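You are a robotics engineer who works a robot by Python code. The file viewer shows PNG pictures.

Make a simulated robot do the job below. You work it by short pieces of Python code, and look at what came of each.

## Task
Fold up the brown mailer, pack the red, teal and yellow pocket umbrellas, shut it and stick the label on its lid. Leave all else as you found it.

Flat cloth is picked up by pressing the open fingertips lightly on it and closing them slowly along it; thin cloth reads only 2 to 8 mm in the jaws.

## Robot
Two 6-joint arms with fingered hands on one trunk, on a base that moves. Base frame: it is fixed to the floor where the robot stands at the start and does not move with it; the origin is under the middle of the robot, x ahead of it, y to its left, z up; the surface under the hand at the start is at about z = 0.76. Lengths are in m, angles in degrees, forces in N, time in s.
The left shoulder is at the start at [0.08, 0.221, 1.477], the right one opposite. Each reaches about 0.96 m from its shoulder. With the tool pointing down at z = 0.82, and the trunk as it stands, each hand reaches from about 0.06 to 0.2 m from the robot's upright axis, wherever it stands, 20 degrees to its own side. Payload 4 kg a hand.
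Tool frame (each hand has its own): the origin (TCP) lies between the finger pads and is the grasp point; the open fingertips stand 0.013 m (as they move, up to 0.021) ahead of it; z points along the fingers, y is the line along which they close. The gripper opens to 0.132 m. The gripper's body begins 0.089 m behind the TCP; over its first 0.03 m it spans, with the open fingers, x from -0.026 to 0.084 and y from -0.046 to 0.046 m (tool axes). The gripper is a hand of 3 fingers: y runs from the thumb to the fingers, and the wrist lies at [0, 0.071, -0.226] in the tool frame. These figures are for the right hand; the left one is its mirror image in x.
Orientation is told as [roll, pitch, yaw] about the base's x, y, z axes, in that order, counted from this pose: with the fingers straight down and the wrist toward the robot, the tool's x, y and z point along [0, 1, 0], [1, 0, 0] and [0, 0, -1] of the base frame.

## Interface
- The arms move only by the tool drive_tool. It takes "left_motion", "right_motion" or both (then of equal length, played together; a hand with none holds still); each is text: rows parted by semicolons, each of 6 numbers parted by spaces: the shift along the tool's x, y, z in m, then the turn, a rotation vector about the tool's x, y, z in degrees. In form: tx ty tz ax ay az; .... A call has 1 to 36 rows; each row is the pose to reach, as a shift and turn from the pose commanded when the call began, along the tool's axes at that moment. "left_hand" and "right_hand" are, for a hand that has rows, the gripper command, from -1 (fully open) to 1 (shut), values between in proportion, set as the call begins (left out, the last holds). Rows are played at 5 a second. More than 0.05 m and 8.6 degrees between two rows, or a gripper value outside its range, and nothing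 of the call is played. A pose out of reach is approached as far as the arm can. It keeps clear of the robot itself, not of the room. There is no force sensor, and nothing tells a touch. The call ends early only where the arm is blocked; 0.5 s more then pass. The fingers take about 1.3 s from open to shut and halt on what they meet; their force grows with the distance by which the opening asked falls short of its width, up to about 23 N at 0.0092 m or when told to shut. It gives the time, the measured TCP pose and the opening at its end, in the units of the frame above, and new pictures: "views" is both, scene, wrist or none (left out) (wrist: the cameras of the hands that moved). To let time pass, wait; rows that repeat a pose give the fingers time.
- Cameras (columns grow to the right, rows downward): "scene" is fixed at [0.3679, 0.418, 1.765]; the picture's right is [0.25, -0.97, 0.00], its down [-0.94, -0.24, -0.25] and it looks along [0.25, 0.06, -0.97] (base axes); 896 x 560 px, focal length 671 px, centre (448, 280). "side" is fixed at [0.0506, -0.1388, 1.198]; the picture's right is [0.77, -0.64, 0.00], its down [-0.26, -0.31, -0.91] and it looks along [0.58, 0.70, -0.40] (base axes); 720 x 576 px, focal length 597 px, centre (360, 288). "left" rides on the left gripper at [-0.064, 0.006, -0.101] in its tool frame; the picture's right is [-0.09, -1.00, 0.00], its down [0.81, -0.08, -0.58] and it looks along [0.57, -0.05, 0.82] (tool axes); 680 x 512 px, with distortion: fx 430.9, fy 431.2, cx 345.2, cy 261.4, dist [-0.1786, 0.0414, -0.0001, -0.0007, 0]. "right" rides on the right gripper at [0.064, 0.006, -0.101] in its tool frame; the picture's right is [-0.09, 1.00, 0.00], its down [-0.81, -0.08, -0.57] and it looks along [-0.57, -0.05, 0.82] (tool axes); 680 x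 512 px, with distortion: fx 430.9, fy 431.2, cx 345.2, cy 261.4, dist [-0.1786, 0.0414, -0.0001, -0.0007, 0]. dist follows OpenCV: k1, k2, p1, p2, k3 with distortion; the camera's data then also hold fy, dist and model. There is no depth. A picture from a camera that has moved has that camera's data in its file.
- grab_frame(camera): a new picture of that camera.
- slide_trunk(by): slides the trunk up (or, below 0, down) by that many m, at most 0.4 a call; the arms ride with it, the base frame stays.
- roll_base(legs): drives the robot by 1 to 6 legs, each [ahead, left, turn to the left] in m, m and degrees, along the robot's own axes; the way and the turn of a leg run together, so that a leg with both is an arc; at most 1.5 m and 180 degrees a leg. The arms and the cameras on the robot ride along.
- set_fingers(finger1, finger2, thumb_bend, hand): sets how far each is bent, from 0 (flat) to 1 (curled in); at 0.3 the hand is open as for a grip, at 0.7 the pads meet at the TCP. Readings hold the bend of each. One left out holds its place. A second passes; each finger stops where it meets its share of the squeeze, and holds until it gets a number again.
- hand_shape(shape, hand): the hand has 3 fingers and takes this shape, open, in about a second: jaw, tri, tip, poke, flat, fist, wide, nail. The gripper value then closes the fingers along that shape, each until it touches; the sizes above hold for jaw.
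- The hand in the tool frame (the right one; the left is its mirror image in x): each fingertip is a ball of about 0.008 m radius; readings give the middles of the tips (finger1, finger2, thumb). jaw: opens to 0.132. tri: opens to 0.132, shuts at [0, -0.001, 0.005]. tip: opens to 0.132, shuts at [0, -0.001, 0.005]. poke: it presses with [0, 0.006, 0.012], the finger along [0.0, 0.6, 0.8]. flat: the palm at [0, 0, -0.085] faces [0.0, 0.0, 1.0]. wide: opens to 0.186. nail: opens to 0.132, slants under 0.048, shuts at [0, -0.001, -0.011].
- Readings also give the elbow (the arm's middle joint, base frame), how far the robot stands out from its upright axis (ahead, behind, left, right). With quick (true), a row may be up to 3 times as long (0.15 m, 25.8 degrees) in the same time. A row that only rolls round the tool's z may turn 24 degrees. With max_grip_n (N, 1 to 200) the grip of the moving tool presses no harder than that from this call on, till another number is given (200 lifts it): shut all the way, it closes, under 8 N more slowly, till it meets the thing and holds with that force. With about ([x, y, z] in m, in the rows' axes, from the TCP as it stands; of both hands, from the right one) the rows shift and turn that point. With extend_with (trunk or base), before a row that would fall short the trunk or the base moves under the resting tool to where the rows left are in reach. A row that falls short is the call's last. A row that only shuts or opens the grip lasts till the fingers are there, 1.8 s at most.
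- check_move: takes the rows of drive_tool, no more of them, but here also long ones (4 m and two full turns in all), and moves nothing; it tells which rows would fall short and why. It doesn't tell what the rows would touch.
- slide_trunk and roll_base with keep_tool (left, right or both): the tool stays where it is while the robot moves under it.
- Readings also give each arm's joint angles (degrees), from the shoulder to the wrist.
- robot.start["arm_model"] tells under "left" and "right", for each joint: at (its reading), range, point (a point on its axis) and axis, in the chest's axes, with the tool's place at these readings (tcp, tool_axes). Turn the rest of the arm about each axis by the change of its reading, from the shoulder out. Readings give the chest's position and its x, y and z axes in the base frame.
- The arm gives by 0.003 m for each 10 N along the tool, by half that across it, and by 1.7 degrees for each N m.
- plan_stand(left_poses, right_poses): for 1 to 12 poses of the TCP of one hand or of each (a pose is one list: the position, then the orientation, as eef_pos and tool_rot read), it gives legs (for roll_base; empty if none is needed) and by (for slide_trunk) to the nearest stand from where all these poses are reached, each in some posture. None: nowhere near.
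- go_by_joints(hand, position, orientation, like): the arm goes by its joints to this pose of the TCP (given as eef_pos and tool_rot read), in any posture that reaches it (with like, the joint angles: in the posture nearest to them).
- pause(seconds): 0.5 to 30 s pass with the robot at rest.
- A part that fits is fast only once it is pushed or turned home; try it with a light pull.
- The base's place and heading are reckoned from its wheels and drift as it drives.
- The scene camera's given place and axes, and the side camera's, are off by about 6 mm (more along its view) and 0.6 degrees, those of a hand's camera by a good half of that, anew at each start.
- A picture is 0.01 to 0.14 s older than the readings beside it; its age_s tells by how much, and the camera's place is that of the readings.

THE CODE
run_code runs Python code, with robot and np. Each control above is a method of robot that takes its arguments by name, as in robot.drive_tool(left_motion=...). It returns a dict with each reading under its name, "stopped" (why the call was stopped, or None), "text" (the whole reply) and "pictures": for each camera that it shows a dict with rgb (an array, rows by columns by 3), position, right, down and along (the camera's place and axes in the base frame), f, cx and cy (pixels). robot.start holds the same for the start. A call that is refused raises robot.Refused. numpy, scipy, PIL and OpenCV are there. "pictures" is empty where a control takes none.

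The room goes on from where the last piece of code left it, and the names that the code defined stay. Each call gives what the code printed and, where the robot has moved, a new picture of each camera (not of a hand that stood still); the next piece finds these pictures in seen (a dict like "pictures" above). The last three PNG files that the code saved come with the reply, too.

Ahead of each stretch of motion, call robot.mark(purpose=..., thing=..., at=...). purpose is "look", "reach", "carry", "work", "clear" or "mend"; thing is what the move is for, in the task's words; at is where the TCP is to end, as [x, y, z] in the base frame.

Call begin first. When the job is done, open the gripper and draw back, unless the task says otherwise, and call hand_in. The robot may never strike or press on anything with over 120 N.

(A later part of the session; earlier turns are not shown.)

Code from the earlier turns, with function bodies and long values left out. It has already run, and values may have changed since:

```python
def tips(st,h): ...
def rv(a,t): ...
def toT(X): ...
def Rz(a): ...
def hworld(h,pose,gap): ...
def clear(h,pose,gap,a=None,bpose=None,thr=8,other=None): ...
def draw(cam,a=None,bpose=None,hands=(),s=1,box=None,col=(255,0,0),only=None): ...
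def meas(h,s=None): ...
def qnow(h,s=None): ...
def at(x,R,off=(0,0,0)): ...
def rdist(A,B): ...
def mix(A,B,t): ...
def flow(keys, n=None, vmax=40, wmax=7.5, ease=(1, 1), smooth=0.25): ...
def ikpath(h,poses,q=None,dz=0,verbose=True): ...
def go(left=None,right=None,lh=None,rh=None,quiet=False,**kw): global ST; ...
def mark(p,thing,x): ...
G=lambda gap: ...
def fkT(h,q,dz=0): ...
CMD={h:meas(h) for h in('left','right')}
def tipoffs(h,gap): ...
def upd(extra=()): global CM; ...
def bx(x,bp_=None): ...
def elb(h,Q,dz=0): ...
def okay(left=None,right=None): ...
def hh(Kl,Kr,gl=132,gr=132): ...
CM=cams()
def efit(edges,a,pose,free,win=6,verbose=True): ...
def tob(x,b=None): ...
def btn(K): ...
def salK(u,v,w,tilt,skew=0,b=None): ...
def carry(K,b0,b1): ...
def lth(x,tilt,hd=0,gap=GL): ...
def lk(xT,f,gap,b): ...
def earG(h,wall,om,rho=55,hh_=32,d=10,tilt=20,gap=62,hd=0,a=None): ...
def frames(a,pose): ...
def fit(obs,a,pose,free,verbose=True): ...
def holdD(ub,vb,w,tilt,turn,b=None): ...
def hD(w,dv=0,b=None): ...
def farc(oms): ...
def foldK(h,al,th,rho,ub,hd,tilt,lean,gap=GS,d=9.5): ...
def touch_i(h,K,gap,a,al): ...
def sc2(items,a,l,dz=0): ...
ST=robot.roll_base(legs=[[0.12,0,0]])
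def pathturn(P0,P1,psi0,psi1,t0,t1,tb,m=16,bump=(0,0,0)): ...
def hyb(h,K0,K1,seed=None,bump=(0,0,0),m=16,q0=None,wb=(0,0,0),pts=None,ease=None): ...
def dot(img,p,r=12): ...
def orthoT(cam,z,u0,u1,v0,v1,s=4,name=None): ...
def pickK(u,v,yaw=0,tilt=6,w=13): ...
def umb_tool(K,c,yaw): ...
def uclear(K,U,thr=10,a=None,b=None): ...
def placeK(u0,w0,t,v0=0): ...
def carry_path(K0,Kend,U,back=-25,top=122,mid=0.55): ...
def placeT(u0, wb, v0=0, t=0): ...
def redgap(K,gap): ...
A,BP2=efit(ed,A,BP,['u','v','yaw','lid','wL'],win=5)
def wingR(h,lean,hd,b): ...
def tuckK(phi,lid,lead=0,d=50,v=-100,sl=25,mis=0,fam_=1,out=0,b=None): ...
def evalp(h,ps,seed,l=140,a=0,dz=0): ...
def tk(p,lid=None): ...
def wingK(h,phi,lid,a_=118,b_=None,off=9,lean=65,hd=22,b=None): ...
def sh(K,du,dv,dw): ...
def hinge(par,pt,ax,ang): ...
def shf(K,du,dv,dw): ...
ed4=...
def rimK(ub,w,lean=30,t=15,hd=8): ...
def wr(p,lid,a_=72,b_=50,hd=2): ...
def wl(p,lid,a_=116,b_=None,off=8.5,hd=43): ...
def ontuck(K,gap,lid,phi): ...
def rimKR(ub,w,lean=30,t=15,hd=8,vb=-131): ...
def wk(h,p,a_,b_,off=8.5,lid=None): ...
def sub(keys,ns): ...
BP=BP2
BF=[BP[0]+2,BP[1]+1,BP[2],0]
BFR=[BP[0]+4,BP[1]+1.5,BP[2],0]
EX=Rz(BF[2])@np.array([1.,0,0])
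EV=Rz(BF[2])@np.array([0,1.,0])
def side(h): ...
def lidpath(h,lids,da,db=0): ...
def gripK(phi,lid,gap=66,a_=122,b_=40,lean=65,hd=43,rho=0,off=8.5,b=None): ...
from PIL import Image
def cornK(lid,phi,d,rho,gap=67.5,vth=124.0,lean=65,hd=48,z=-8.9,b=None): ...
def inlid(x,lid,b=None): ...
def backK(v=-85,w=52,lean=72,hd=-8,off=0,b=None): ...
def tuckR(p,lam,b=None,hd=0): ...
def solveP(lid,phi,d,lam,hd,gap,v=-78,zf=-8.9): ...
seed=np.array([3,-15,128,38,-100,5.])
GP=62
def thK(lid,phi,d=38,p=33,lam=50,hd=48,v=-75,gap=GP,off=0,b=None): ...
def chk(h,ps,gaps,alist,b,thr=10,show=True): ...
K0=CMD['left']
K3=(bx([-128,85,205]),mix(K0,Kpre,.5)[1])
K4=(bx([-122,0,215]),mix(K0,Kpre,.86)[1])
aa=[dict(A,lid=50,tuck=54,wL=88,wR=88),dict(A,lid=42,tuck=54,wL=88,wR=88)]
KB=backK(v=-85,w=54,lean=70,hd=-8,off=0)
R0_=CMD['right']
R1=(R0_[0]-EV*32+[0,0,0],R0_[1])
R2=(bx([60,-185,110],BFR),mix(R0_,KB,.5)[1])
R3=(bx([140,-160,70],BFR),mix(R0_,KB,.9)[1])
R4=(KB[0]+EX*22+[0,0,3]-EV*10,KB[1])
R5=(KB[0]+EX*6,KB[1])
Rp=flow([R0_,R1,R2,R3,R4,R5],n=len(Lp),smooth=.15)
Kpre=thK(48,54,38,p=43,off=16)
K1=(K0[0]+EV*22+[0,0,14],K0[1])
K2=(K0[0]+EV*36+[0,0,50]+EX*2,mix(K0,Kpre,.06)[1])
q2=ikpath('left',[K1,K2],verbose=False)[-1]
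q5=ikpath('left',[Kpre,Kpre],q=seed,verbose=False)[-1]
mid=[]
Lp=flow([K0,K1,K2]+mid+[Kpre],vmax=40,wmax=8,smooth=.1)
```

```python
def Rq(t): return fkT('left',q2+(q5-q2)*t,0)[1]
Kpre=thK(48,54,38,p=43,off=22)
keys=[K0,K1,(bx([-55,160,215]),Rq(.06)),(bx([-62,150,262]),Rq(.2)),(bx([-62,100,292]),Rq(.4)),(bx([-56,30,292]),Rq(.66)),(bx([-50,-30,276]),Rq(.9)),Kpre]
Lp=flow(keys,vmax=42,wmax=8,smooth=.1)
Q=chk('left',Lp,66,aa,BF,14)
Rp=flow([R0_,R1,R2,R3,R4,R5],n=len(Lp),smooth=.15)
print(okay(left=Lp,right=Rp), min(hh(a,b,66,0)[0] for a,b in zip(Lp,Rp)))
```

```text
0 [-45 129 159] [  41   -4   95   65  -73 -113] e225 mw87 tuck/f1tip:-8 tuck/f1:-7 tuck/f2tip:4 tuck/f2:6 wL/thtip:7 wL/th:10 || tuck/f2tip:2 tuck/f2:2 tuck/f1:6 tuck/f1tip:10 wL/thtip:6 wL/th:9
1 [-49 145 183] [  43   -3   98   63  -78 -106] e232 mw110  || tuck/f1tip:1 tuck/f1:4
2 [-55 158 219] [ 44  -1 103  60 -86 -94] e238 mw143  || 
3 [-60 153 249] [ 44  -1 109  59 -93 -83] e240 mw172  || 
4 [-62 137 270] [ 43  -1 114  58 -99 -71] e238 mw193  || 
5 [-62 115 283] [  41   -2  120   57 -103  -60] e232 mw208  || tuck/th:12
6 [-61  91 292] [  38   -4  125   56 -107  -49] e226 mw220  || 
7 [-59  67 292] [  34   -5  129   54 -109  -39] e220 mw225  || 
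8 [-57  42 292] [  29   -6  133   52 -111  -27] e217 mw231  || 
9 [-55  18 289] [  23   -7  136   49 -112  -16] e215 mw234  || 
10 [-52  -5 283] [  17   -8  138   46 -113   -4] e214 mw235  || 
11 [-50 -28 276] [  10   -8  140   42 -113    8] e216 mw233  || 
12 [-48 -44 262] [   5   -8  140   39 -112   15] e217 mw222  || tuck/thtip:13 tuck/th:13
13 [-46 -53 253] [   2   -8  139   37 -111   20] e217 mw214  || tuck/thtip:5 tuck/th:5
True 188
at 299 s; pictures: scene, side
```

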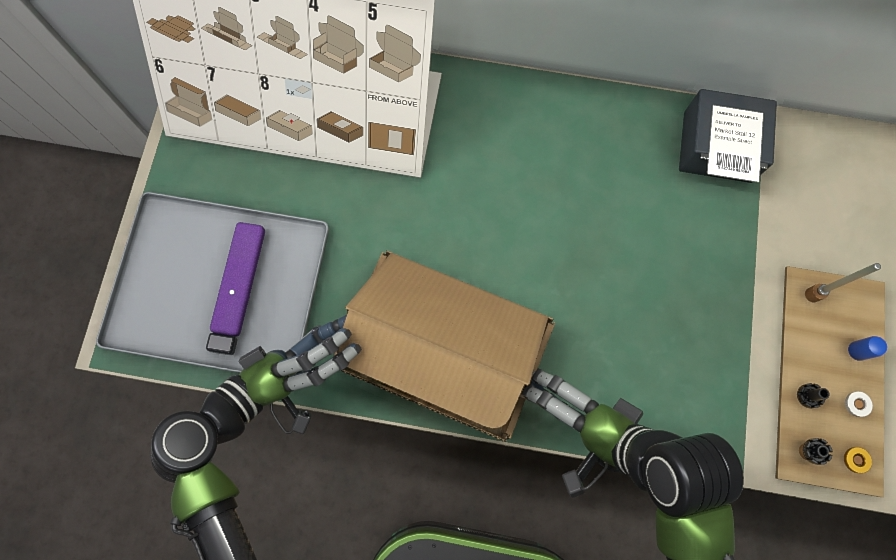

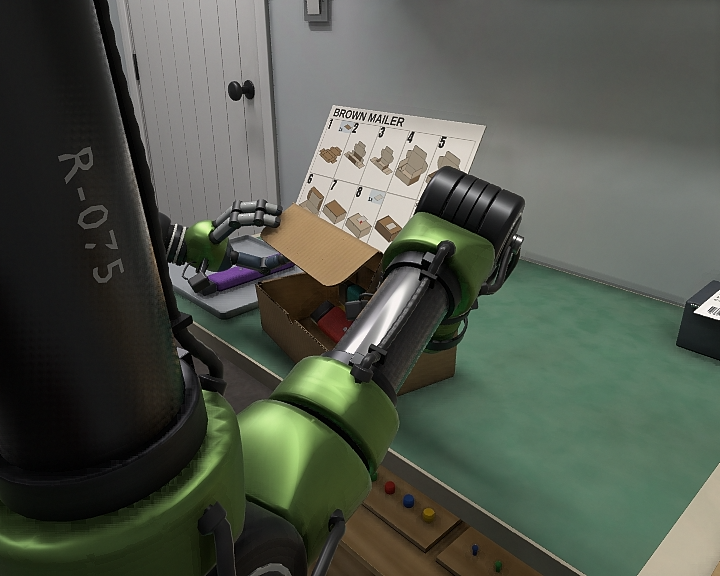

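```python
Kpre=thK(48,54,38,p=47,off=32)
q5=ikpath('left',[Kpre,Kpre],q=seed,verbose=False)[-1]
keys=[K0,K1,(bx([-55,160,215]),Rq(.06)),(bx([-62,150,262]),Rq(.2)),(bx([-62,100,290]),Rq(.4)),(bx([-55,30,286]),Rq(.66)),(bx([-50,-28,274]),Rq(.9)),Kpre]
Lp=flow(keys,vmax=42,wmax=8,smooth=.1)
Q=chk('left',Lp,66,aa,BF,10)
Rp=flow([R0_,R1,R2,R3,R4,R5],n=len(Lp),smooth=.15)
if Q[:,4].min()>-112 and okay(left=Lp,right=Rp):
    mark('reach','brown mailer tuck flap and back wall',Kpre[0]); go(left=Lp,right=Rp,lh=G(GP+1))
```

```text
0 [-45 128 158] [  40   -4   95   65  -73 -113] e225 mw86 tuck/f1tip:-9 tuck/f1:-7 tuck/f2tip:3 tuck/f2:5 wL/thtip:6 wL/th:9 || tuck/f2tip:2 tuck/f2:2 tuck/f1:6 wL/thtip:6 wL/th:9
1 [-49 145 181] [  42   -3   98   63  -77 -107] e232 mw108  || tuck/f1tip:-1 tuck/f1:2
2 [-55 158 216] [ 44  -1 103  60 -85 -95] e238 mw141  || 
3 [-60 153 247] [ 44  -1 109  59 -92 -84] e241 mw170  || 
4 [-62 139 268] [ 43  -1 114  58 -98 -73] e238 mw192  || 
5 [-62 116 281] [  41   -2  120   56 -102  -62] e232 mw206  || 
6 [-61  92 289] [  38   -4  125   55 -106  -51] e226 mw217  || 
7 [-59  67 288] [  33   -6  129   52 -108  -41] e219 mw221  || 
8 [-56  42 287] [  29   -7  133   50 -109  -30] e215 mw224  || 
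9 [-54  18 284] [  23   -8  136   47 -110  -19] e212 mw227  || 
10 [-52  -4 279] [  17   -9  139   43 -110   -8] e212 mw229  || 
11 [-50 -26 274] [  10   -9  141   39 -111    4] e215 mw229  || 
12 [-49 -44 268] [   4   -9  142   36 -111   13] e217 mw226  || 
13 [-49 -54 265] [   0   -9  142   34 -110   18] e218 mw224  || 
left tcp [-116.2   89.3  266.1] off [ 0.5 -0.3  1.1] rot off 0.7 gap 62.5 q [  -1.   -9.  143.   33. -110.   20.] tips [[-91.5, 92.5, 298.5], [-88.5, 113.3, 286.5], [-134.9, 71.7, 233.9]]
right tcp [38.7 17.2 53.6] off [-2.9 -0.2  1.6] rot off 0.5 gap 0.0 q [ -8.  29.  55.  30. -78. -82.] tips [[27.3, 22.5, 54.3], [50.9, 21.8, 56.6], [38.8, 19.3, 53.3]]
t 304.2 stopped None chest z 1.3463
at 304 s; pictures: scene, right, left, side
```

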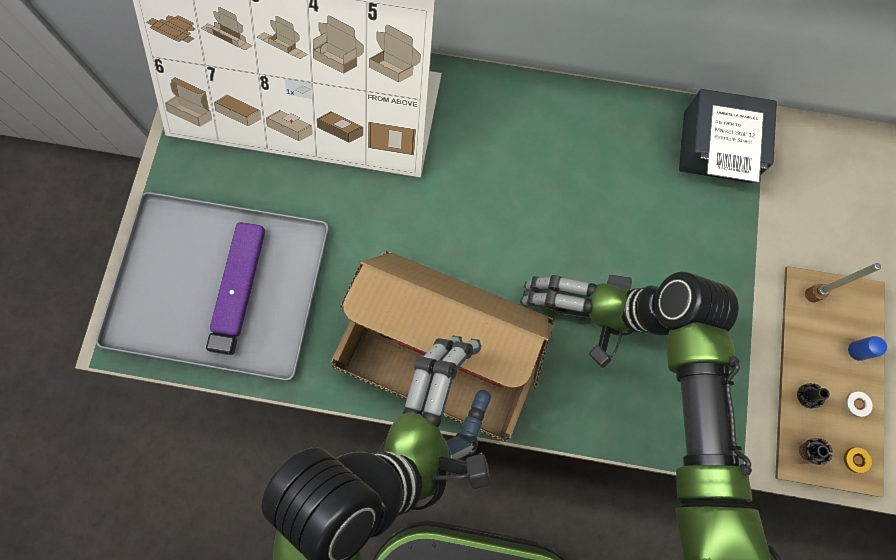

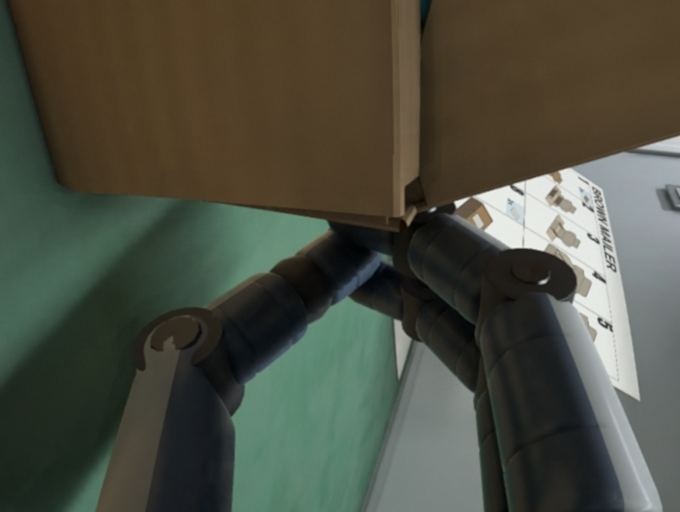

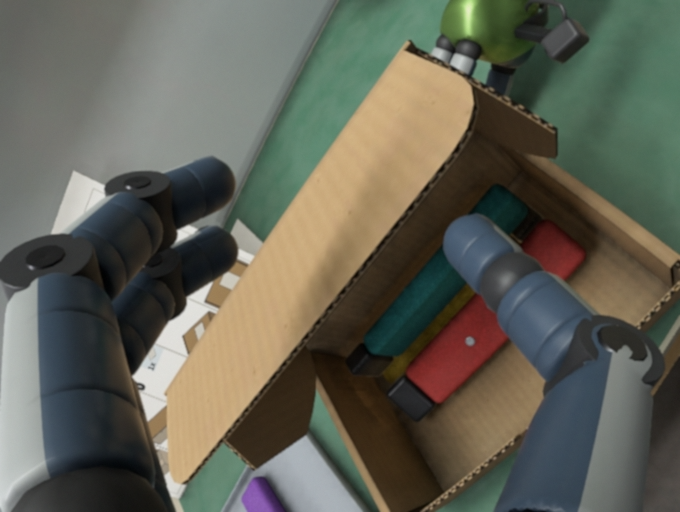

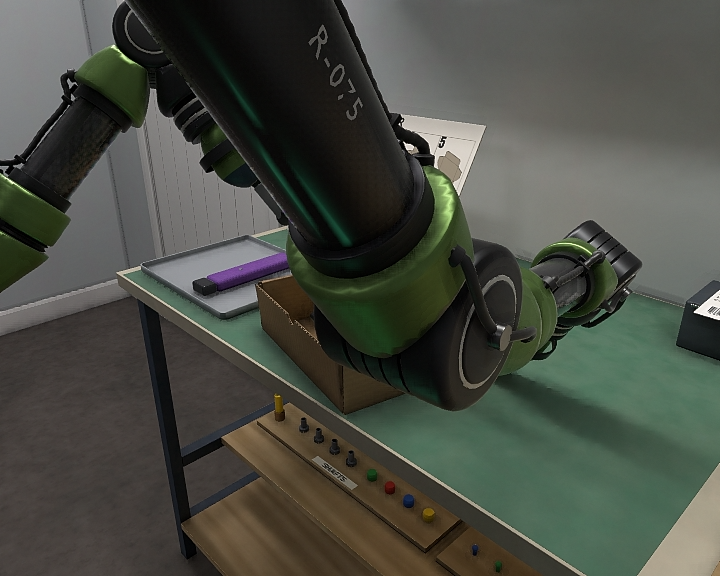

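```python
upd()
A2=dict(A,lid=29,tuck=54,wL=80,wR=80)
Image.fromarray(draw(CM['scene'],A2,BP,s=3,box=(300,220,620,460),only=['lid','tuck','front','wL','wR'])).save('/tmp/a.png')
Image.fromarray(draw(CM['left'],A2,BF,s=1.6,only=['lid','tuck','wL','wR','front'])).save('/tmp/b.png')
im=Image.fromarray(CM['left']['rgb']); 
from PIL import ImageEnhance
w=Image.new('RGB',(1400,700)); w.paste(ImageEnhance.Brightness(im.crop((215,320,390,495)).resize((700,700),Image.BICUBIC)).enhance(1.8),(0,0)); w.paste(ImageEnhance.Brightness(im.crop((430,50,605,225)).resize((700,700),Image.BICUBIC)).enhance(1.8),(700,0)); w.save('/tmp/c.png')
```

```text
at 304 s; pictures: a.png, b.png, c.png
```

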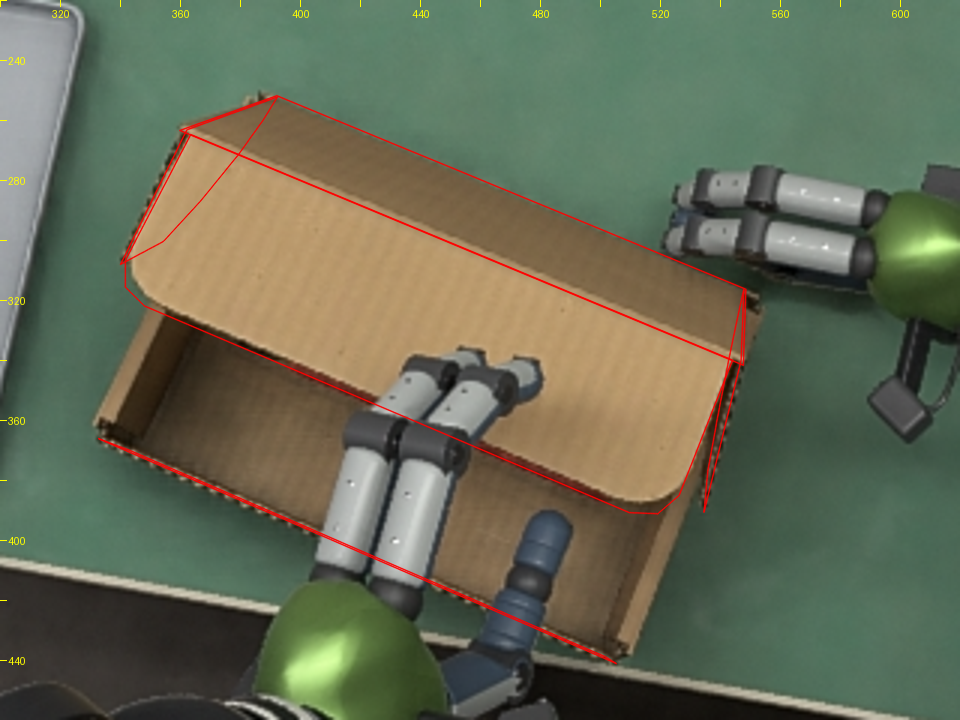

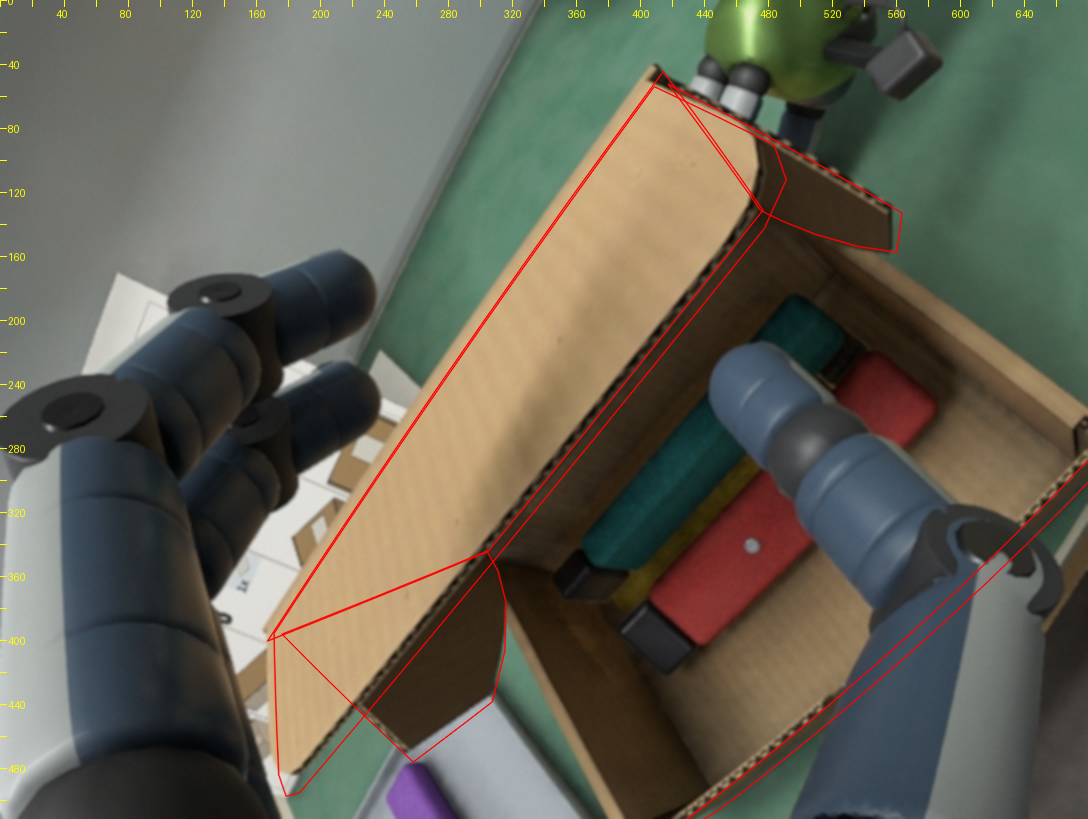

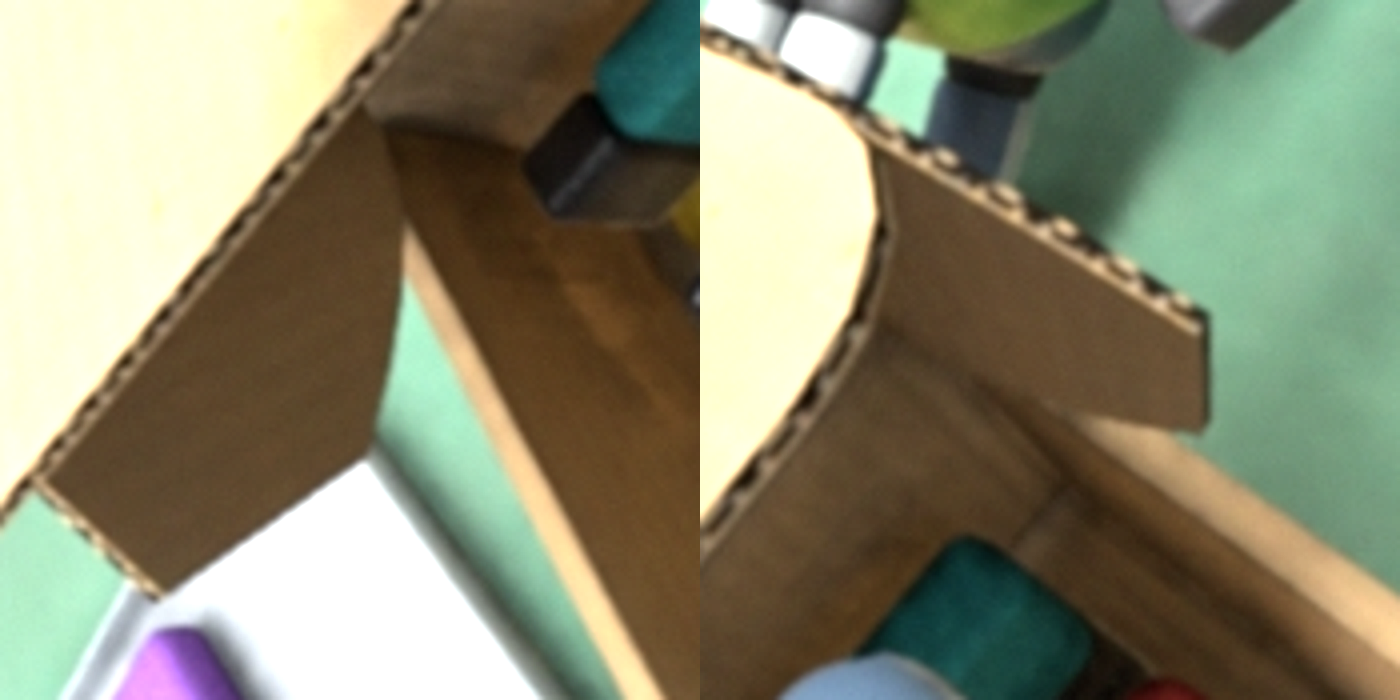

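```python
A.update(lid=28,tuck=54,wL=81,wR=81)
pl=[(28,54,46,50,9),(28,55,36,50,1),(32,61,34,49,0),(39,66,34,46,0),(46,71,34,43,0),(53,78,35,39,0),(59,86,36,35,0),(65,94,38,33,0),(70,100,38,32,0)]
K0=CMD['left']; Ks=[thK(l,f,d,p,off=o) for l,f,d,p,o in pl]
Ku=thK(28,54,84,49,off=8)
Q=ikpath('left',[Ku]+Ks); E=np.abs(elb('left',Q)[0][:,1]+16)
print(tob(K0[0]).round(),tob(Ku[0]).round(),Q[0].round())
for (l,f,d,p,o),K,q,e in zip(pl,Ks,Q[1:],E[1:]):
    print(l,f,tob(K[0]).round(),q.round(),e.round(),[inlid(K[0]+K[1]@o_,l).tolist() for o_ in tipoffs('left',GP)[:2]],clear('left',K,GP,dict(A,lid=l,tuck=f,wL=86,wR=86),BF,5))
print(clear('right',meas('right'),0,A,BFR,12))
```

```text
left 10 rows; end q [   7.  -14.  124.   42. -103.   11.] margins [100.  52.   3. 122.   1. 150.] min|q6| 103 step 6 err 0.0000 elbow [-567.  197.  212.]
[-49. -54. 265.] [-37. -55. 296.] [  -1.   -4.  144.   33. -114.   22.]
28 54 [ -0. -56. 289.] [  -3.   -0.  138.   31. -112.   20.] 216.0 [[252.8, -48.0, -31.7], [242.7, -27.2, -25.2]] tuck/th:2
28 55 [  8. -56. 279.] [  -3.   -0.  136.   31. -110.   19.] 216.0 [[240.0, -48.0, -34.5], [229.9, -27.2, -28.1]] tuck/th:-7 tuck/thtip:0
32 61 [ -3. -55. 266.] [  -2.   -3.  136.   31. -108.   19.] 217.0 [[230.3, -47.1, -36.4], [220.5, -26.5, -29.0]] tuck/th:-2 tuck/thtip:-1
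39 66 [-21. -54. 248.] [  -0.   -6.  136.   34. -108.   18.] 218.0 [[216.9, -44.6, -39.5], [207.7, -24.5, -30.1]] tuck/thtip:-1 tuck/th:0
46 71 [-35. -53. 227.] [   1.   -9.  135.   36. -107.   17.] 218.0 [[202.6, -42.2, -40.8], [194.5, -22.6, -29.6]] tuck/thtip:-1 tuck/th:1
53 78 [-47. -51. 202.] [   4.  -11.  133.   39. -107.   16.] 217.0 [[185.9, -39.2, -38.4], [179.1, -20.3, -25.3]] tuck/thtip:-1 tuck/th:2
59 86 [-53. -50. 178.] [   5.  -12.  130.   41. -106.   15.] 215.0 [[169.5, -36.4, -33.9], [164.2, -18.2, -19.2]] tuck/thtip:-1 tuck/th:3
65 94 [-57. -49. 154.] [   6.  -13.  127.   42. -105.   13.] 214.0 [[155.0, -35.1, -28.4], [151.5, -17.3, -12.7]] lid/f2tip:3 lid/f2:5 tuck/thtip:-1 tuck/th:4
70 100 [-57. -49. 136.] [   7.  -14.  124.   42. -103.   11.] 213.0 [[144.2, -34.4, -25.6], [142.1, -16.9, -9.4]] lid/f2tip:0 lid/f2:2 tuck/thtip:-1 tuck/th:4
back/f1:3 back/f1tip:5 lid/f1:3
at 304 s; pictures: none, as the robot has not moved
```

```python
for lam in (50,58,66):
  for hd in (48,54):
    for p in (47,53,59):
        Ku=thK(28,54,76,p,lam,hd,off=2); K2_=thK(28,54,50,p,lam,hd,off=5)
        Q=ikpath('left',[Ku,K2_],verbose=False); print(lam,hd,p,Q.round().astype(int).tolist(),np.abs(elb('left',Q)[0][:,1]+16).round(),clear('left',K2_,GP,A,BF,5))
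print(tob(toT(tips(ST,'left'))[2]))
```

```text
50 48 47 [[0, -3, 141, 35, -114, 22], [-1, 0, 137, 34, -113, 22]] [218. 216.] tuck/th:0 tuck/thtip:4
50 48 53 [[-3, -6, 143, 29, -110, 18], [-4, -3, 139, 28, -109, 18]] [218. 216.] tuck/th:-2 tuck/thtip:4
50 48 59 [[-6, -9, 145, 23, -105, 14], [-6, -5, 141, 23, -104, 14]] [221. 218.] tuck/th:-5 tuck/thtip:4
50 54 47 [[-4, -5, 143, 30, -111, 28], [-4, -2, 139, 30, -110, 28]] [218. 216.] tuck/th:0 tuck/thtip:4
50 54 53 [[-7, -8, 145, 24, -107, 24], [-7, -4, 141, 23, -106, 24]] [220. 216.] tuck/th:-3 tuck/thtip:4
50 54 59 [[-10, -10, 146, 17, -102, 21], [-10, -7, 142, 17, -102, 21]] [224. 219.] tuck/th:-5 tuck/thtip:4
58 48 47 [[5, -5, 139, 43, -112, 14], [4, -1, 135, 42, -110, 14]] [219. 219.] tuck/th:-2 tuck/thtip:4
58 48 53 [[3, -7, 141, 38, -108, 9], [2, -4, 137, 37, -107, 10]] [218. 218.] tuck/th:-4 tuck/thtip:4
58 48 59 [[1, -10, 143, 33, -104, 5], [0, -6, 139, 32, -103, 5]] [218. 218.] tuck/th:-6 tuck/thtip:4
58 54 47 [[2, -7, 141, 38, -108, 19], [1, -4, 137, 38, -107, 19]] [218. 218.] tuck/th:-2 tuck/thtip:4
58 54 53 [[0, -9, 143, 33, -104, 15], [-1, -6, 139, 32, -103, 15]] [219. 218.] tuck/th:-4 tuck/thtip:4
58 54 59 [[-3, -12, 145, 27, -100, 11], [-4, -8, 140, 27, -99, 12]] [221. 219.] tuck/th:-6 tuck/thtip:4
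66 48 47 [[10, -5, 136, 50, -111, 5], [8, -2, 131, 49, -109, 6]] [219. 221.] tuck/th:-5 tuck/thtip:4
66 48 53 [[8, -7, 138, 46, -107, 1], [7, -4, 134, 45, -106, 1]] [217. 219.] tuck/th:-6 tuck/thtip:4
66 48 59 [[7, -9, 139, 42, -104, -4], [5, -6, 135, 41, -103, -3]] [216. 218.] tuck/th:-8 tuck/thtip:5
66 54 47 [[7, -8, 138, 47, -106, 10], [6, -5, 134, 46, -105, 10]] [216. 219.] tuck/th:-4 tuck/thtip:4
66 54 53 [[6, -10, 140, 42, -103, 5], [4, -6, 136, 41, -102, 6]] [216. 218.] tuck/th:-6 tuck/thtip:4
66 54 59 [[4, -12, 142, 37, -99, 1], [2, -8, 138, 36, -98, 2]] [216. 218.] tuck/th:-8 tuck/thtip:5
[-62.34670153 -75.97425182 233.90984308]
at 304 s; pictures: none, as the robot has not moved
```

```python
K0=CMD['left']
Ka=thK(28,54,90,47.5,55,51,off=1); Kb=thK(28,54,72,48,58,52,off=5)
pl=[(28,54,50,48,58,52,6),(30,59,37,48,57,51,0),(39,66,34,45,55,50,0),(46,71,34,42,54,49,0),(53,78,35,38.5,53,48,0),(59,86,36,35,52,48,0),(64,94,38,32.5,51,48,0),(67,99,38,31,50,48,0)]
Ks=[thK(l,f,d,p,lam,hd,off=o) for l,f,d,p,lam,hd,o in pl]
Ks=[(K[0]+EX*np.clip((f-78)/6,0,2.5),K[1]) for K,(l,f,*_) in zip(Ks,pl)]
Lp=[mix(K0,Ka,.55),mix(Ka,Kb,.35)]+Ks[:1]+[Ks[1],Ks[2],Ks[3],Ks[4],Ks[5],Ks[6],Ks[7]]
Q=chk('left',Lp[:3],GP,[A],BF,9); Q=ikpath('left',Lp)
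print([inlid(Lp[-1][0]-2.5*EX+Lp[-1][1]@o_,67).tolist() for o_ in tipoffs('left',GP)[:2]])
if okay(left=Lp):
    mark('work','brown mailer tuck flap',Lp[-1][0]); go(left=Lp)
```

```text
0 [-47 -54 279] [   1   -8  143   36 -111   19] e218 mw238 tuck/thtip:6
1 [-39 -54 290] [   2   -7  143   38 -110   18] e218 mw249 tuck/thtip:5 tuck/th:8
2 [ -5 -53 286] [   2   -3  137   38 -108   17] e218 mw244 tuck/th:-2 tuck/thtip:5
left 10 rows; end q [   7.  -12.  124.   43. -105.   13.] margins [100.  54.   4. 121.   4. 153.] min|q6| 105 step 6 err 0.0000 elbow [-558.  198.  211.]
[[147.3, -33.8, -26.1], [144.4, -16.4, -9.7]]
left tcp [-122.7   93.8  144.6] off [-3.7 -2.1 -0.3] rot off 0.2 gap 62.2 q [   6.  -13.  126.   42. -104.   14.] tips [[-91.3, 101.7, 169.6], [-91.3, 120.1, 154.0], [-148.1, 72.0, 121.6]]
right tcp [38.9 17.2 53.3] off [-2.7 -0.2  1.3] rot off 0.5 gap 0.0 q [ -8.  29.  55.  30. -78. -82.] tips [[27.5, 22.5, 54.0], [51.1, 21.8, 56.3], [39.0, 19.3, 53.0]]
t 308.9 stopped None chest z 1.3462
at 309 s; pictures: scene, left, side
```

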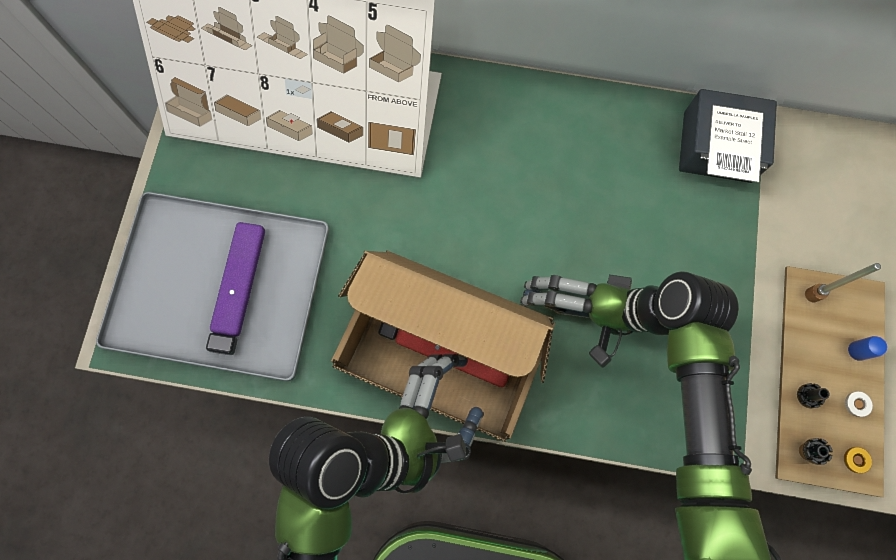

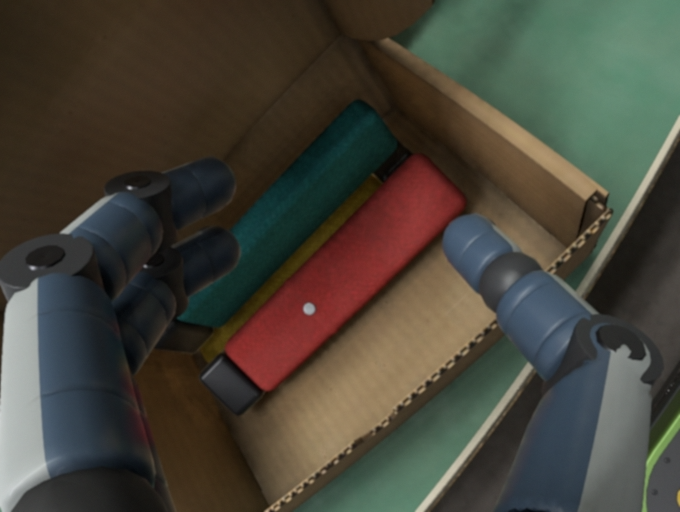

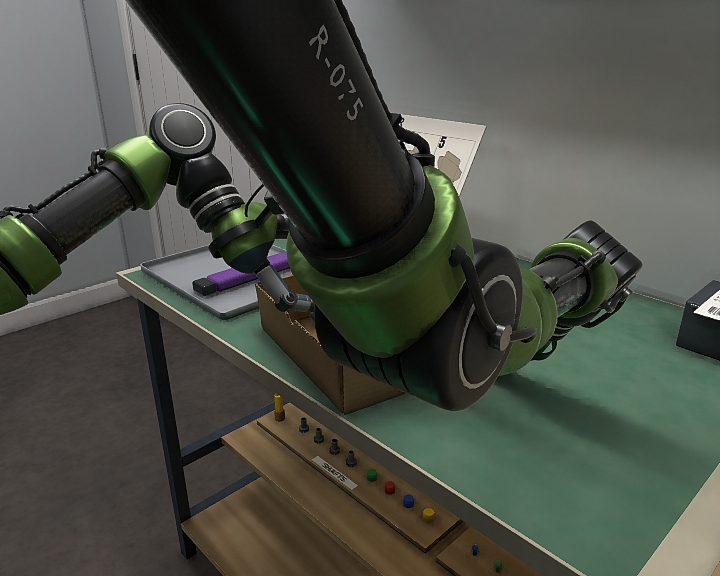

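```python
upd(['right'])
A2=dict(A,lid=23,tuck=54,wL=66,wR=66)
Image.fromarray(draw(CM['scene'],A2,BP,s=3,box=(300,220,620,460),only=['lid','tuck','front','wL','wR'])).save('/tmp/a.png')
Image.fromarray(draw(CM['right'],A2,BFR,s=1.5,only=['lid','wR','back','oR'])).save('/tmp/b.png')
im=Image.fromarray(CM['left']['rgb']); im2=Image.fromarray(CM['right']['rgb'])
w=Image.new('RGB',(1400,700)); w.paste(ImageEnhance.Brightness(im.crop((300,0,475,175)).resize((700,700),Image.BICUBIC)).enhance(1.8),(0,0)); w.paste(ImageEnhance.Brightness(im2.crop((300,0,550,250)).resize((700,700),Image.BICUBIC)).enhance(1.8),(700,0)); w.save('/tmp/c.png')
```

```text
at 311 s; pictures: a.png, b.png, c.png
```

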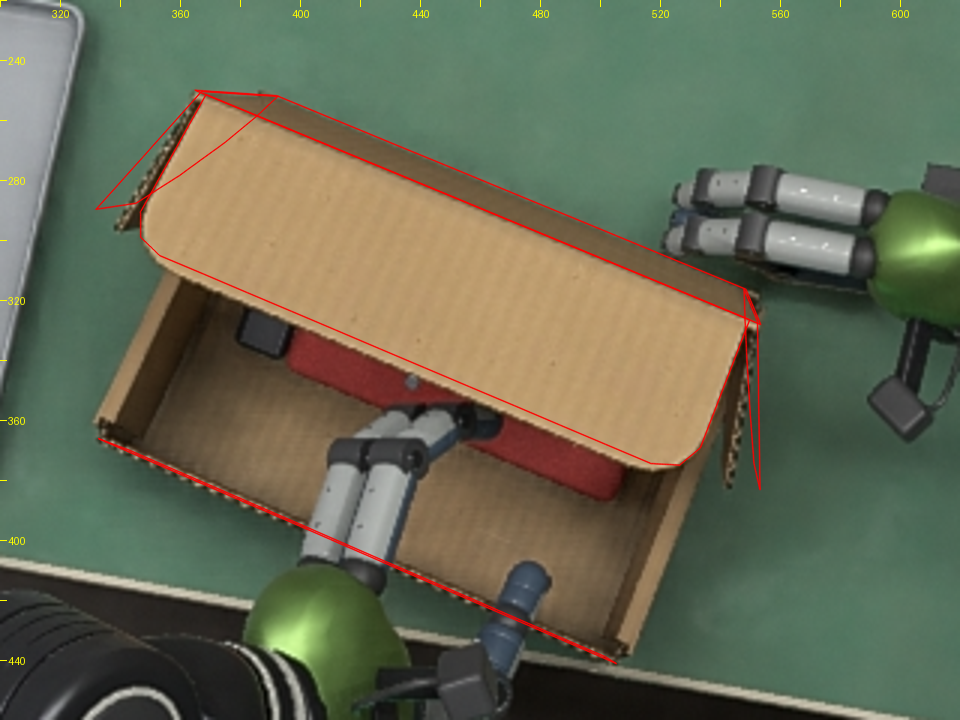

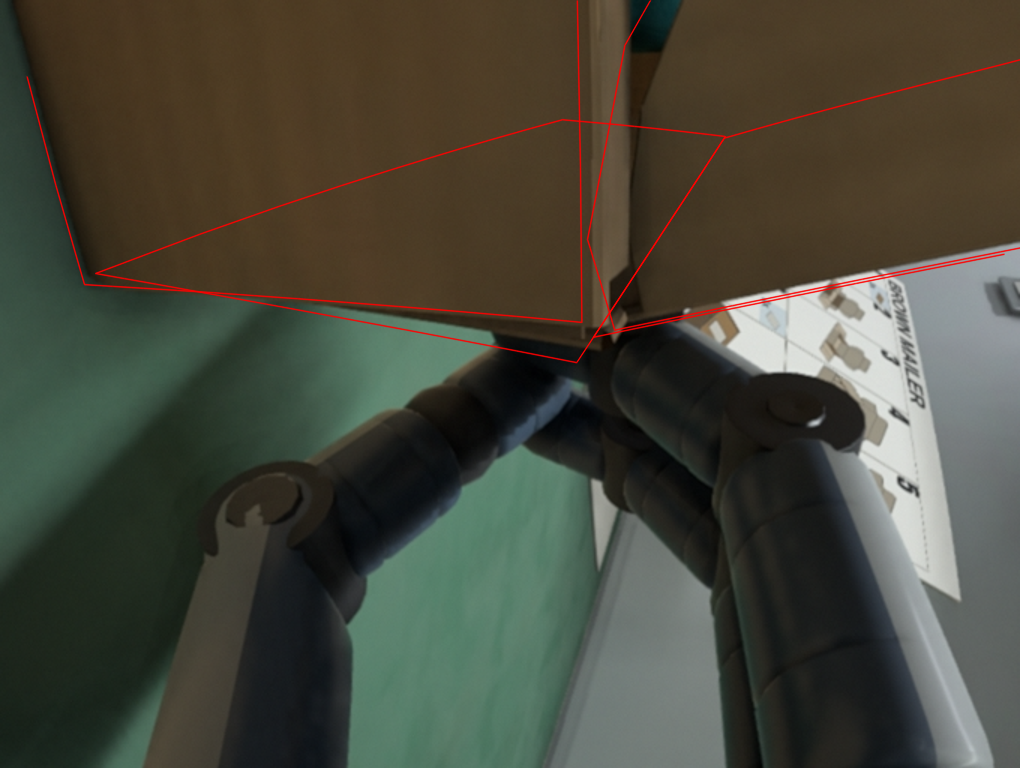

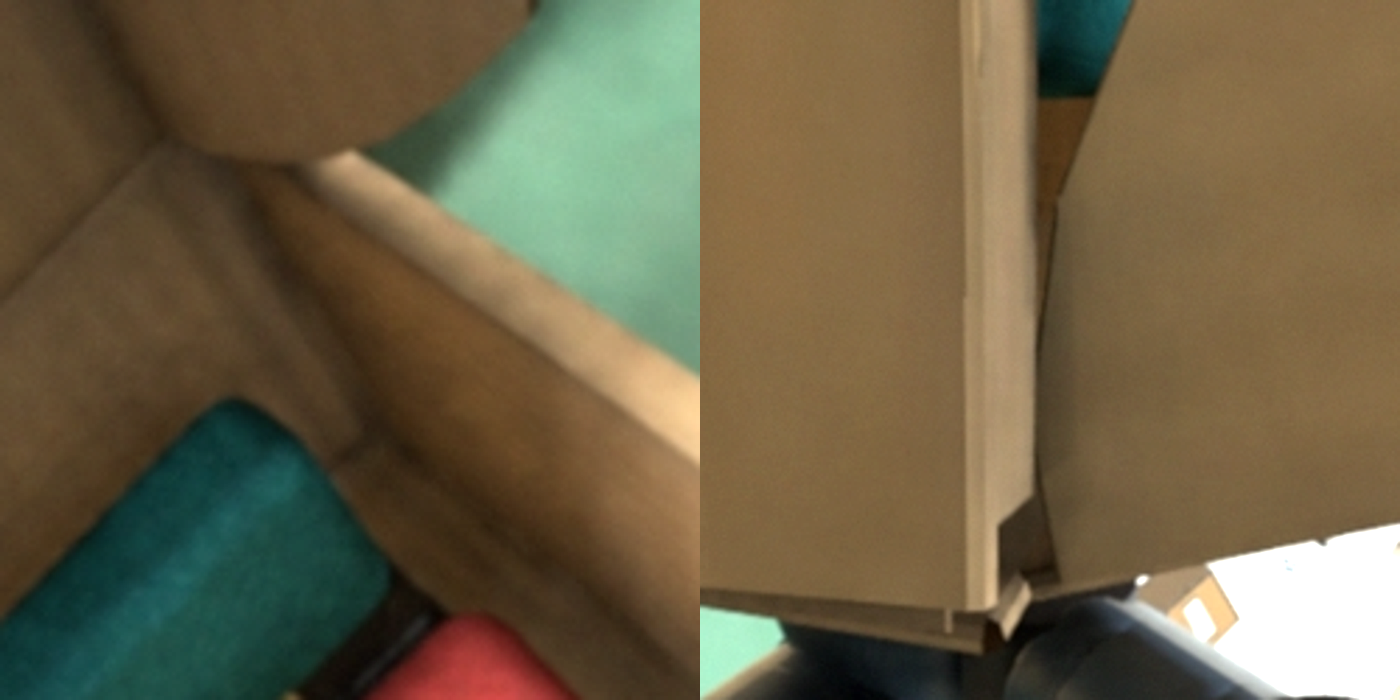

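```python
A2=dict(A,lid=23.5,tuck=56,wL=77,wR=77)
res=efit(ed4[:8],A2,BP,['lid','tuck','wL','wR','u','v','yaw'],win=4); print(res)
def holdK(lid,gap=72,lean=70,hd=-8,v=-88,w=55,b=None,offT=0,offF=0):
    b=b or BFR; o=tipoffs('right',gap); Rl,tl=frames(dict(A,lid=lid),b)['lid']; Rb,tb=frames(A,b)['back']; best=None
    x=bx([85+ (w)*0.087+9.0+offT,v,w],b)
    for rho in np.arange(0,90,.25):
        R=rv(-Rz(b[2])@[0,1,0],np.radians(rho))@wingR('right',lean,hd,b); K=at(x,R,o[2])
        z=max(((K[0]+R@oo-tl)@Rl)[2] for oo in o[:2])
        if z>=-8.9-offF: return K,rho
for lean in (60,70):
  for hd in (-15,-5,8):
    s=''
    for lid in (52,76,95):
        K,rho=holdK(lid,72,lean,hd); Q=ikpath('right',flow([CMD['right'],K],n=4),verbose=False); n,c,r=hworld('right',K,72)
        print(lean,hd,lid,rho,Q[-1].round().astype(int),'e%d'%np.abs(elb('right',Q)[0][-1,1]+16),'mw%d'%(c[:,2]-r).min(),[inlid(K[0]+K[1]@o,lid,BFR).round().tolist() for o in tipoffs('right',72)[:2]],clear('right',K,72,dict(A,lid=lid,wL=88,wR=88,tuck=90),BFR,3))
```

```text
{'lid': 23.3, 'tuck': 58.7, 'wL': 82.8, 'wR': 78.2, 'u': -59.1, 'v': 130.4, 'yaw': -13.4} n 78 rms 0.69
({'front': 86, 'back': 85, 'lid': 23.32312790876444, 'tuck': 58.66676666291838, 'eFL': 88, 'eFR': 90, 'eBL': 87.55159987992909, 'eBR': 90, 'oL': 90, 'oR': 90, 'rL': 90, 'rR': 90, 'iL': 90, 'iR': 90, 'wL': 82.82446320461068, 'wR': 78.15051771533847}, [-59.10204130141352, 130.39812156432112, -13.386584602721593, 0])
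60 -15 52 14.75 [-16  21  79  13 -83 -79] e178 mw46 [[56.0, -48.0, -9.0], [44.0, -42.0, -28.0]] back/thtip:0 back/th:0 lid/f1tip:-1 lid/f1:2
60 -15 76 33.25 [-20  12  90   2 -68 -79] e186 mw46 [[60.0, -48.0, -9.0], [46.0, -42.0, -27.0]] back/thtip:0 back/th:0 lid/f1tip:-1 lid/f1:2 eBR/th:0
60 -15 95 49.5 [-24   5  93  -9 -51 -75] e196 mw46 [[66.0, -48.0, -9.0], [51.0, -42.0, -26.0]] back/th:-4 back/thtip:0 lid/f1tip:-1 lid/f1:2 lid/th:2 eBR/th:-4 oR/th:1 rR/th:2 wR/th:0
60 -5 52 19.75 [-18  15  86   9 -76 -68] e184 mw46 [[54.0, -44.0, -9.0], [43.0, -42.0, -30.0]] back/th:-3 back/thtip:0 lid/f1tip:-1 lid/f1:1 eBR/th:-3 oR/th:1
60 -5 76 38.0 [-22   6  92  -2 -58 -67] e194 mw46 [[59.0, -44.0, -9.0], [46.0, -42.0, -29.0]] back/th:-6 back/thtip:0 lid/f1tip:-1 lid/f1:1 eBR/th:-6 oR/th:-2 rR/th:3
60 -5 95 54.0 [-26   1  92 -17 -40 -59] e204 mw40 [[64.0, -44.0, -9.0], [50.0, -42.0, -28.0]] back/th:-8 back/thtip:0 lid/f1tip:-1 lid/f1:2 eBR/th:-7 oR/th:-5 rR/th:3 iR/th:1 wR/th:-3
60 8 52 27.0 [-22   8  92   1 -64 -53] e192 mw45 [[53.0, -42.0, -9.0], [45.0, -45.0, -31.0]] back/th:-11 back/thtip:0 lid/f1:-2 lid/f1tip:-1 eBR/th:-9 oR/th:-9 rR/th:3 iR/th:-3 wR/f1:-1
60 8 76 45.0 [-26   1  92 -14 -44 -47] e203 mw44 [[57.0, -42.0, -9.0], [47.0, -45.0, -30.0]] back/th:-11 back/thtip:0 lid/f1tip:-1 lid/f1:0 eFR/cam:2 eBR/th:-9 oR/th:-10 oR/cam:-1 rR/cam:1 iR/th:-4 wR/th:1 wR/f1:3
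60 8 95 61.25 [-29  -2  87 -42 -27 -25] e210 mw10 [[63.0, -42.0, -9.0], [51.0, -45.0, -29.0]] back/th:-11 back/thtip:0 lid/f1tip:-1 lid/f1:0 eFR/cam:2 eBR/th:-9 oR/th:-10 oR/cam:-1 oR/f1:1 rR/f1:0 iR/th:-4 iR/f1:1 wR/th:-3
70 -15 52 19.5 [-13  18  79  22 -76 -86] e191 mw45 [[62.0, -61.0, -9.0], [51.0, -55.0, -29.0]] back/thtip:-1 back/th:0 lid/f1tip:-1 lid/f1:1
70 -15 76 38.25 [-16  10  88  15 -60 -90] e197 mw46 [[66.0, -61.0, -9.0], [54.0, -55.0, -28.0]] back/thtip:0 back/th:0 lid/f1tip:-1 lid/f1:2
70 -15 95 54.75 [-19   3  91   7 -42 -91] e204 mw46 [[72.0, -61.0, -9.0], [59.0, -55.0, -28.0]] back/thtip:0 back/th:0 lid/f1tip:-1 lid/f1:2 eBR/th:2
70 -5 52 22.5 [-14  12  85  20 -68 -77] e196 mw44 [[61.0, -58.0, -9.0], [51.0, -56.0, -31.0]] back/thtip:0 back/th:0 lid/f1tip:-1 lid/f1:1 eBR/th:0
70 -5 76 41.25 [-18   5  90  13 -49 -81] e203 mw44 [[65.0, -58.0, -9.0], [53.0, -56.0, -30.0]] back/th:-1 back/thtip:0 lid/f1tip:-1 lid/f1:1 eBR/th:-1 oR/th:2
70 -5 95 57.75 [-20   0  89   4 -29 -82] e210 mw26 [[71.0, -58.0, -9.0], [58.0, -56.0, -29.0]] back/th:-2 back/thtip:0 lid/f1tip:-1 lid/f1:1 eBR/th:-2 oR/th:1
70 8 52 27.25 [-17   6  90  14 -55 -64] e202 mw41 [[60.0, -56.0, -9.0], [52.0, -59.0, -31.0]] back/th:-7 back/thtip:0 lid/f1:-4 lid/f1tip:-1 eBR/th:-7 oR/th:-6 iR/th:1 wR/f1:-4
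70 8 76 45.75 [-21   0  89   6 -33 -65] e210 mw34 [[64.0, -56.0, -9.0], [54.0, -59.0, -30.0]] back/th:-7 back/thtip:0 lid/f1:-1 lid/f1tip:-1 eBR/th:-6 oR/th:-5 iR/th:1 wR/f1:-1
70 8 95 62.25 [-23  -2  83 -15 -12 -54] e213 mw0 [[70.0, -56.0, -9.0], [59.0, -59.0, -30.0]] back/th:-6 back/thtip:0 lid/f1tip:-1 lid/f1:0 eBR/th:-6 oR/th:-4 oR/f1:-4 rR/f1:-4 iR/f1:-2 iR/th:3 wR/f1:0 table/cam:2
at 311 s; pictures: none, as the robot has not moved
```

```python
A.update(lid=23.3,tuck=58.7,wL=80,wR=78)
GP2=66.5
Kc=cornK(23.3,58.7,40,21,gap=GP2,z=-15)
Kc0=(Kc[0]+EV*30+[0,0,2],Kc[1])
print(tob(Kc[0]).round(),inlid(Kc[0]+Kc[1]@tipoffs('left',GP2)[2],23.3))
K0=CMD['left']; q0=qnow('left'); q5=ikpath('left',[Kc0,Kc0],q=np.array([30,6,108,38,-94,-78.]),verbose=False)[-1]; print(q0.round(),q5.round(),rdist(K0[1],Kc0[1]))
J=[fkT('left',q0+(q5-q0)*t,0) for t in np.linspace(0,1,9)]
for K in J: print(tob(K[0]).round(),clear('left',K,GP2,A,BF,12))
```

```text
[ 10. 115. 222.] [122.3 124.   41.4]
[   6.  -13.  126.   42. -104.   14.] [ 33.   8. 106.  40. -95. -80.] 78.31260443101212
[-56. -54. 146.] 
[-32. -34. 159.] 
[-13. -12. 173.] tuck/f1:-4 tuck/f2:9
[  1.  11. 186.] lid/f2tip:11 tuck/f1:-13 tuck/f2:-9 tuck/f1tip:5
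[ 11.  35. 197.] lid/f2tip:-1 lid/f2:1 lid/f1tip:6 lid/f1:9 tuck/f2:-11 tuck/f1tip:-9 tuck/f1:-7 tuck/f2tip:-3
[ 16.  60. 207.] lid/f2tip:0 lid/f2:4 lid/f1tip:10 tuck/f2:-4 tuck/f2tip:-1 tuck/f1:1 tuck/f1tip:2
[ 18.  87. 215.] lid/f2tip:11 tuck/f1tip:8 tuck/f1:9 tuck/f2tip:9 tuck/f2:11
[ 16. 115. 221.] tuck/f1tip:10 tuck/f1:11 wL/th:-10 wL/thtip:-2
[ 10. 145. 224.] tuck/f1tip:9 tuck/f1:11
at 311 s; pictures: none, as the robot has not moved
```

```python
def Rq(t): return fkT('left',q0+(q5-q0)*t,0)[1]
keys=[K0,(bx([-62,-10,152]),Rq(.14)),(bx([-62,60,168]),Rq(.4)),(bx([-62,135,190]),Rq(.68)),(bx([-32,168,213]),Rq(.9)),(Kc0[0]+EV*6,Kc0[1])]
Lp=flow(keys,vmax=42,wmax=8,smooth=.12)
Q=chk('left',Lp,GP2,[A],BF,14)
# right hand to its wing
Kw=at(frames(dict(A,wR=95),BFR)['wR'][0]@[163.5+121,-119.5-46,-8.5]+frames(dict(A,wR=95),BFR)['wR'][1]+[2.5,-1,-2],wingR('right',65,14,BFR),(11.8,3.9,5.1))
print(Kw[0].round(),tob(Kw[0],BFR).round())
Kw0=(Kw[0]-EV*34+EX*2,Kw[1]); R0_=CMD['right']
Rk=[R0_,(R0_[0]+EX*14-EV*30+[0,0,8],R0_[1]),(bx([128,-168,90],BFR),mix(R0_,Kw,.2)[1]),(bx([70,-182,150],BFR),mix(R0_,Kw,.7)[1]),Kw0]
Rp=flow(Rk,n=len(Lp),smooth=.15)
Q=chk('right',Rp,0,[A],BFR,14)
```

```text
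0 [-55 -38 147] [   9  -13  125   43 -105    8] e211 mw112 
1 [-60 -17 151] [  14  -13  125   43 -106   -2] e207 mw114 
2 [-62   9 156] [  20  -13  123   43 -106  -14] e203 mw116 
3 [-62  35 162] [  25  -11  121   43 -106  -25] e203 mw117 
4 [-62  62 169] [  30   -9  119   43 -106  -36] e206 mw118 
5 [-62  88 176] [  34   -7  117   43 -106  -46] e214 mw120 
6 [-62 114 184] [  37   -4  114   43 -106  -55] e225 mw123 
7 [-59 137 192] [  40   -1  111   44 -105  -64] e239 mw129 
8 [-46 152 202] [  40    3  109   43 -103  -71] e252 mw138 
9 [-31 165 212] [  39    6  107   43 -101  -77] e265 mw148 
10 [ -6 157 220] [ 36   8 106  41 -97 -79] e269 mw157 tuck/f1tip:13
11 [ 10 151 224] [ 34   9 105  40 -95 -80] e270 mw162 tuck/f1tip:11 tuck/f1:14
[-64.  -3. 175.] [  22. -133.  175.]
0 [124 -98  54] [ -7  30  53  30 -78 -84] e199 mw17 back/f1:10 back/f1tip:11 lid/f1:10
1 [ 130 -112   59] [ -6  30  54  30 -79 -84] e205 mw21 
2 [ 132 -132   68] [ -4  28  58  29 -82 -84] e213 mw31 
3 [ 130 -150   79] [ -2  25  65  29 -86 -82] e219 mw42 
4 [ 124 -166   92] [ -1  22  72  28 -89 -79] e223 mw56 
5 [ 111 -172  108] [ -1  18  81  27 -92 -74] e223 mw72 
6 [  96 -176  123] [ -1  15  89  26 -95 -69] e222 mw88 
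7 [  81 -179  139] [ -2  12  96  25 -97 -65] e221 mw104 
8 [  64 -179  153] [ -3   9 103  24 -99 -60] e219 mw118 
9 [  46 -174  163] [  -5    6  108   23 -101  -55] e217 mw130 
10 [  32 -170  171] [  -7    4  112   21 -101  -51] e216 mw138 
11 [  24 -167  175] [  -8    3  114   21 -102  -48] e216 mw142
at 311 s; pictures: none, as the robot has not moved
```

```python
Lp2=flow(keys[:-1]+[(Kc0[0]+EV*4-EX*3,Kc0[1])],vmax=42,wmax=8,smooth=.12,ease=(1,0))+[mix(Kc0,Kc,.35),mix(Kc0,Kc,.72),Kc]
Rp2=flow(Rk,n=len(Lp2)-3,smooth=.15,ease=(1,0))+[mix(Kw0,Kw,.42),mix(Kw0,Kw,.76),Kw]
print([clear('left',K,GP2,A,BF,8) for K in Lp2[-6:-2]])
if okay(left=Lp2,right=Rp2):
    mark('mend','brown mailer wings',Kc[0]); go(left=Lp2,right=Rp2,lh=G(GP2+.6))
```

```text
['', '', '', 'tuck/f1tip:7 wL/thtip:7']
left tcp [-23.7 241.7 225.4] off [-2.6  0.8  3.7] rot off 0.5 gap 66.2 q [ 30.   5. 111.  38. -94. -77.] tips [[-33.4, 219.4, 261.0], [-14.6, 234.1, 267.0], [-17.5, 249.9, 184.6]]
right tcp [-65.7  -0.6 174.8] off [-2.1  2.3 -0.3] rot off 0.4 gap 0.0 q [ -13.    4.  113.   20. -100.  -44.] tips [[-74.3, 8.1, 174.3], [-52.6, -0.6, 177.2], [-64.9, 1.3, 174.3]]
t 316.2 stopped None chest z 1.3448
at 316 s; pictures: scene, right, left, side
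```

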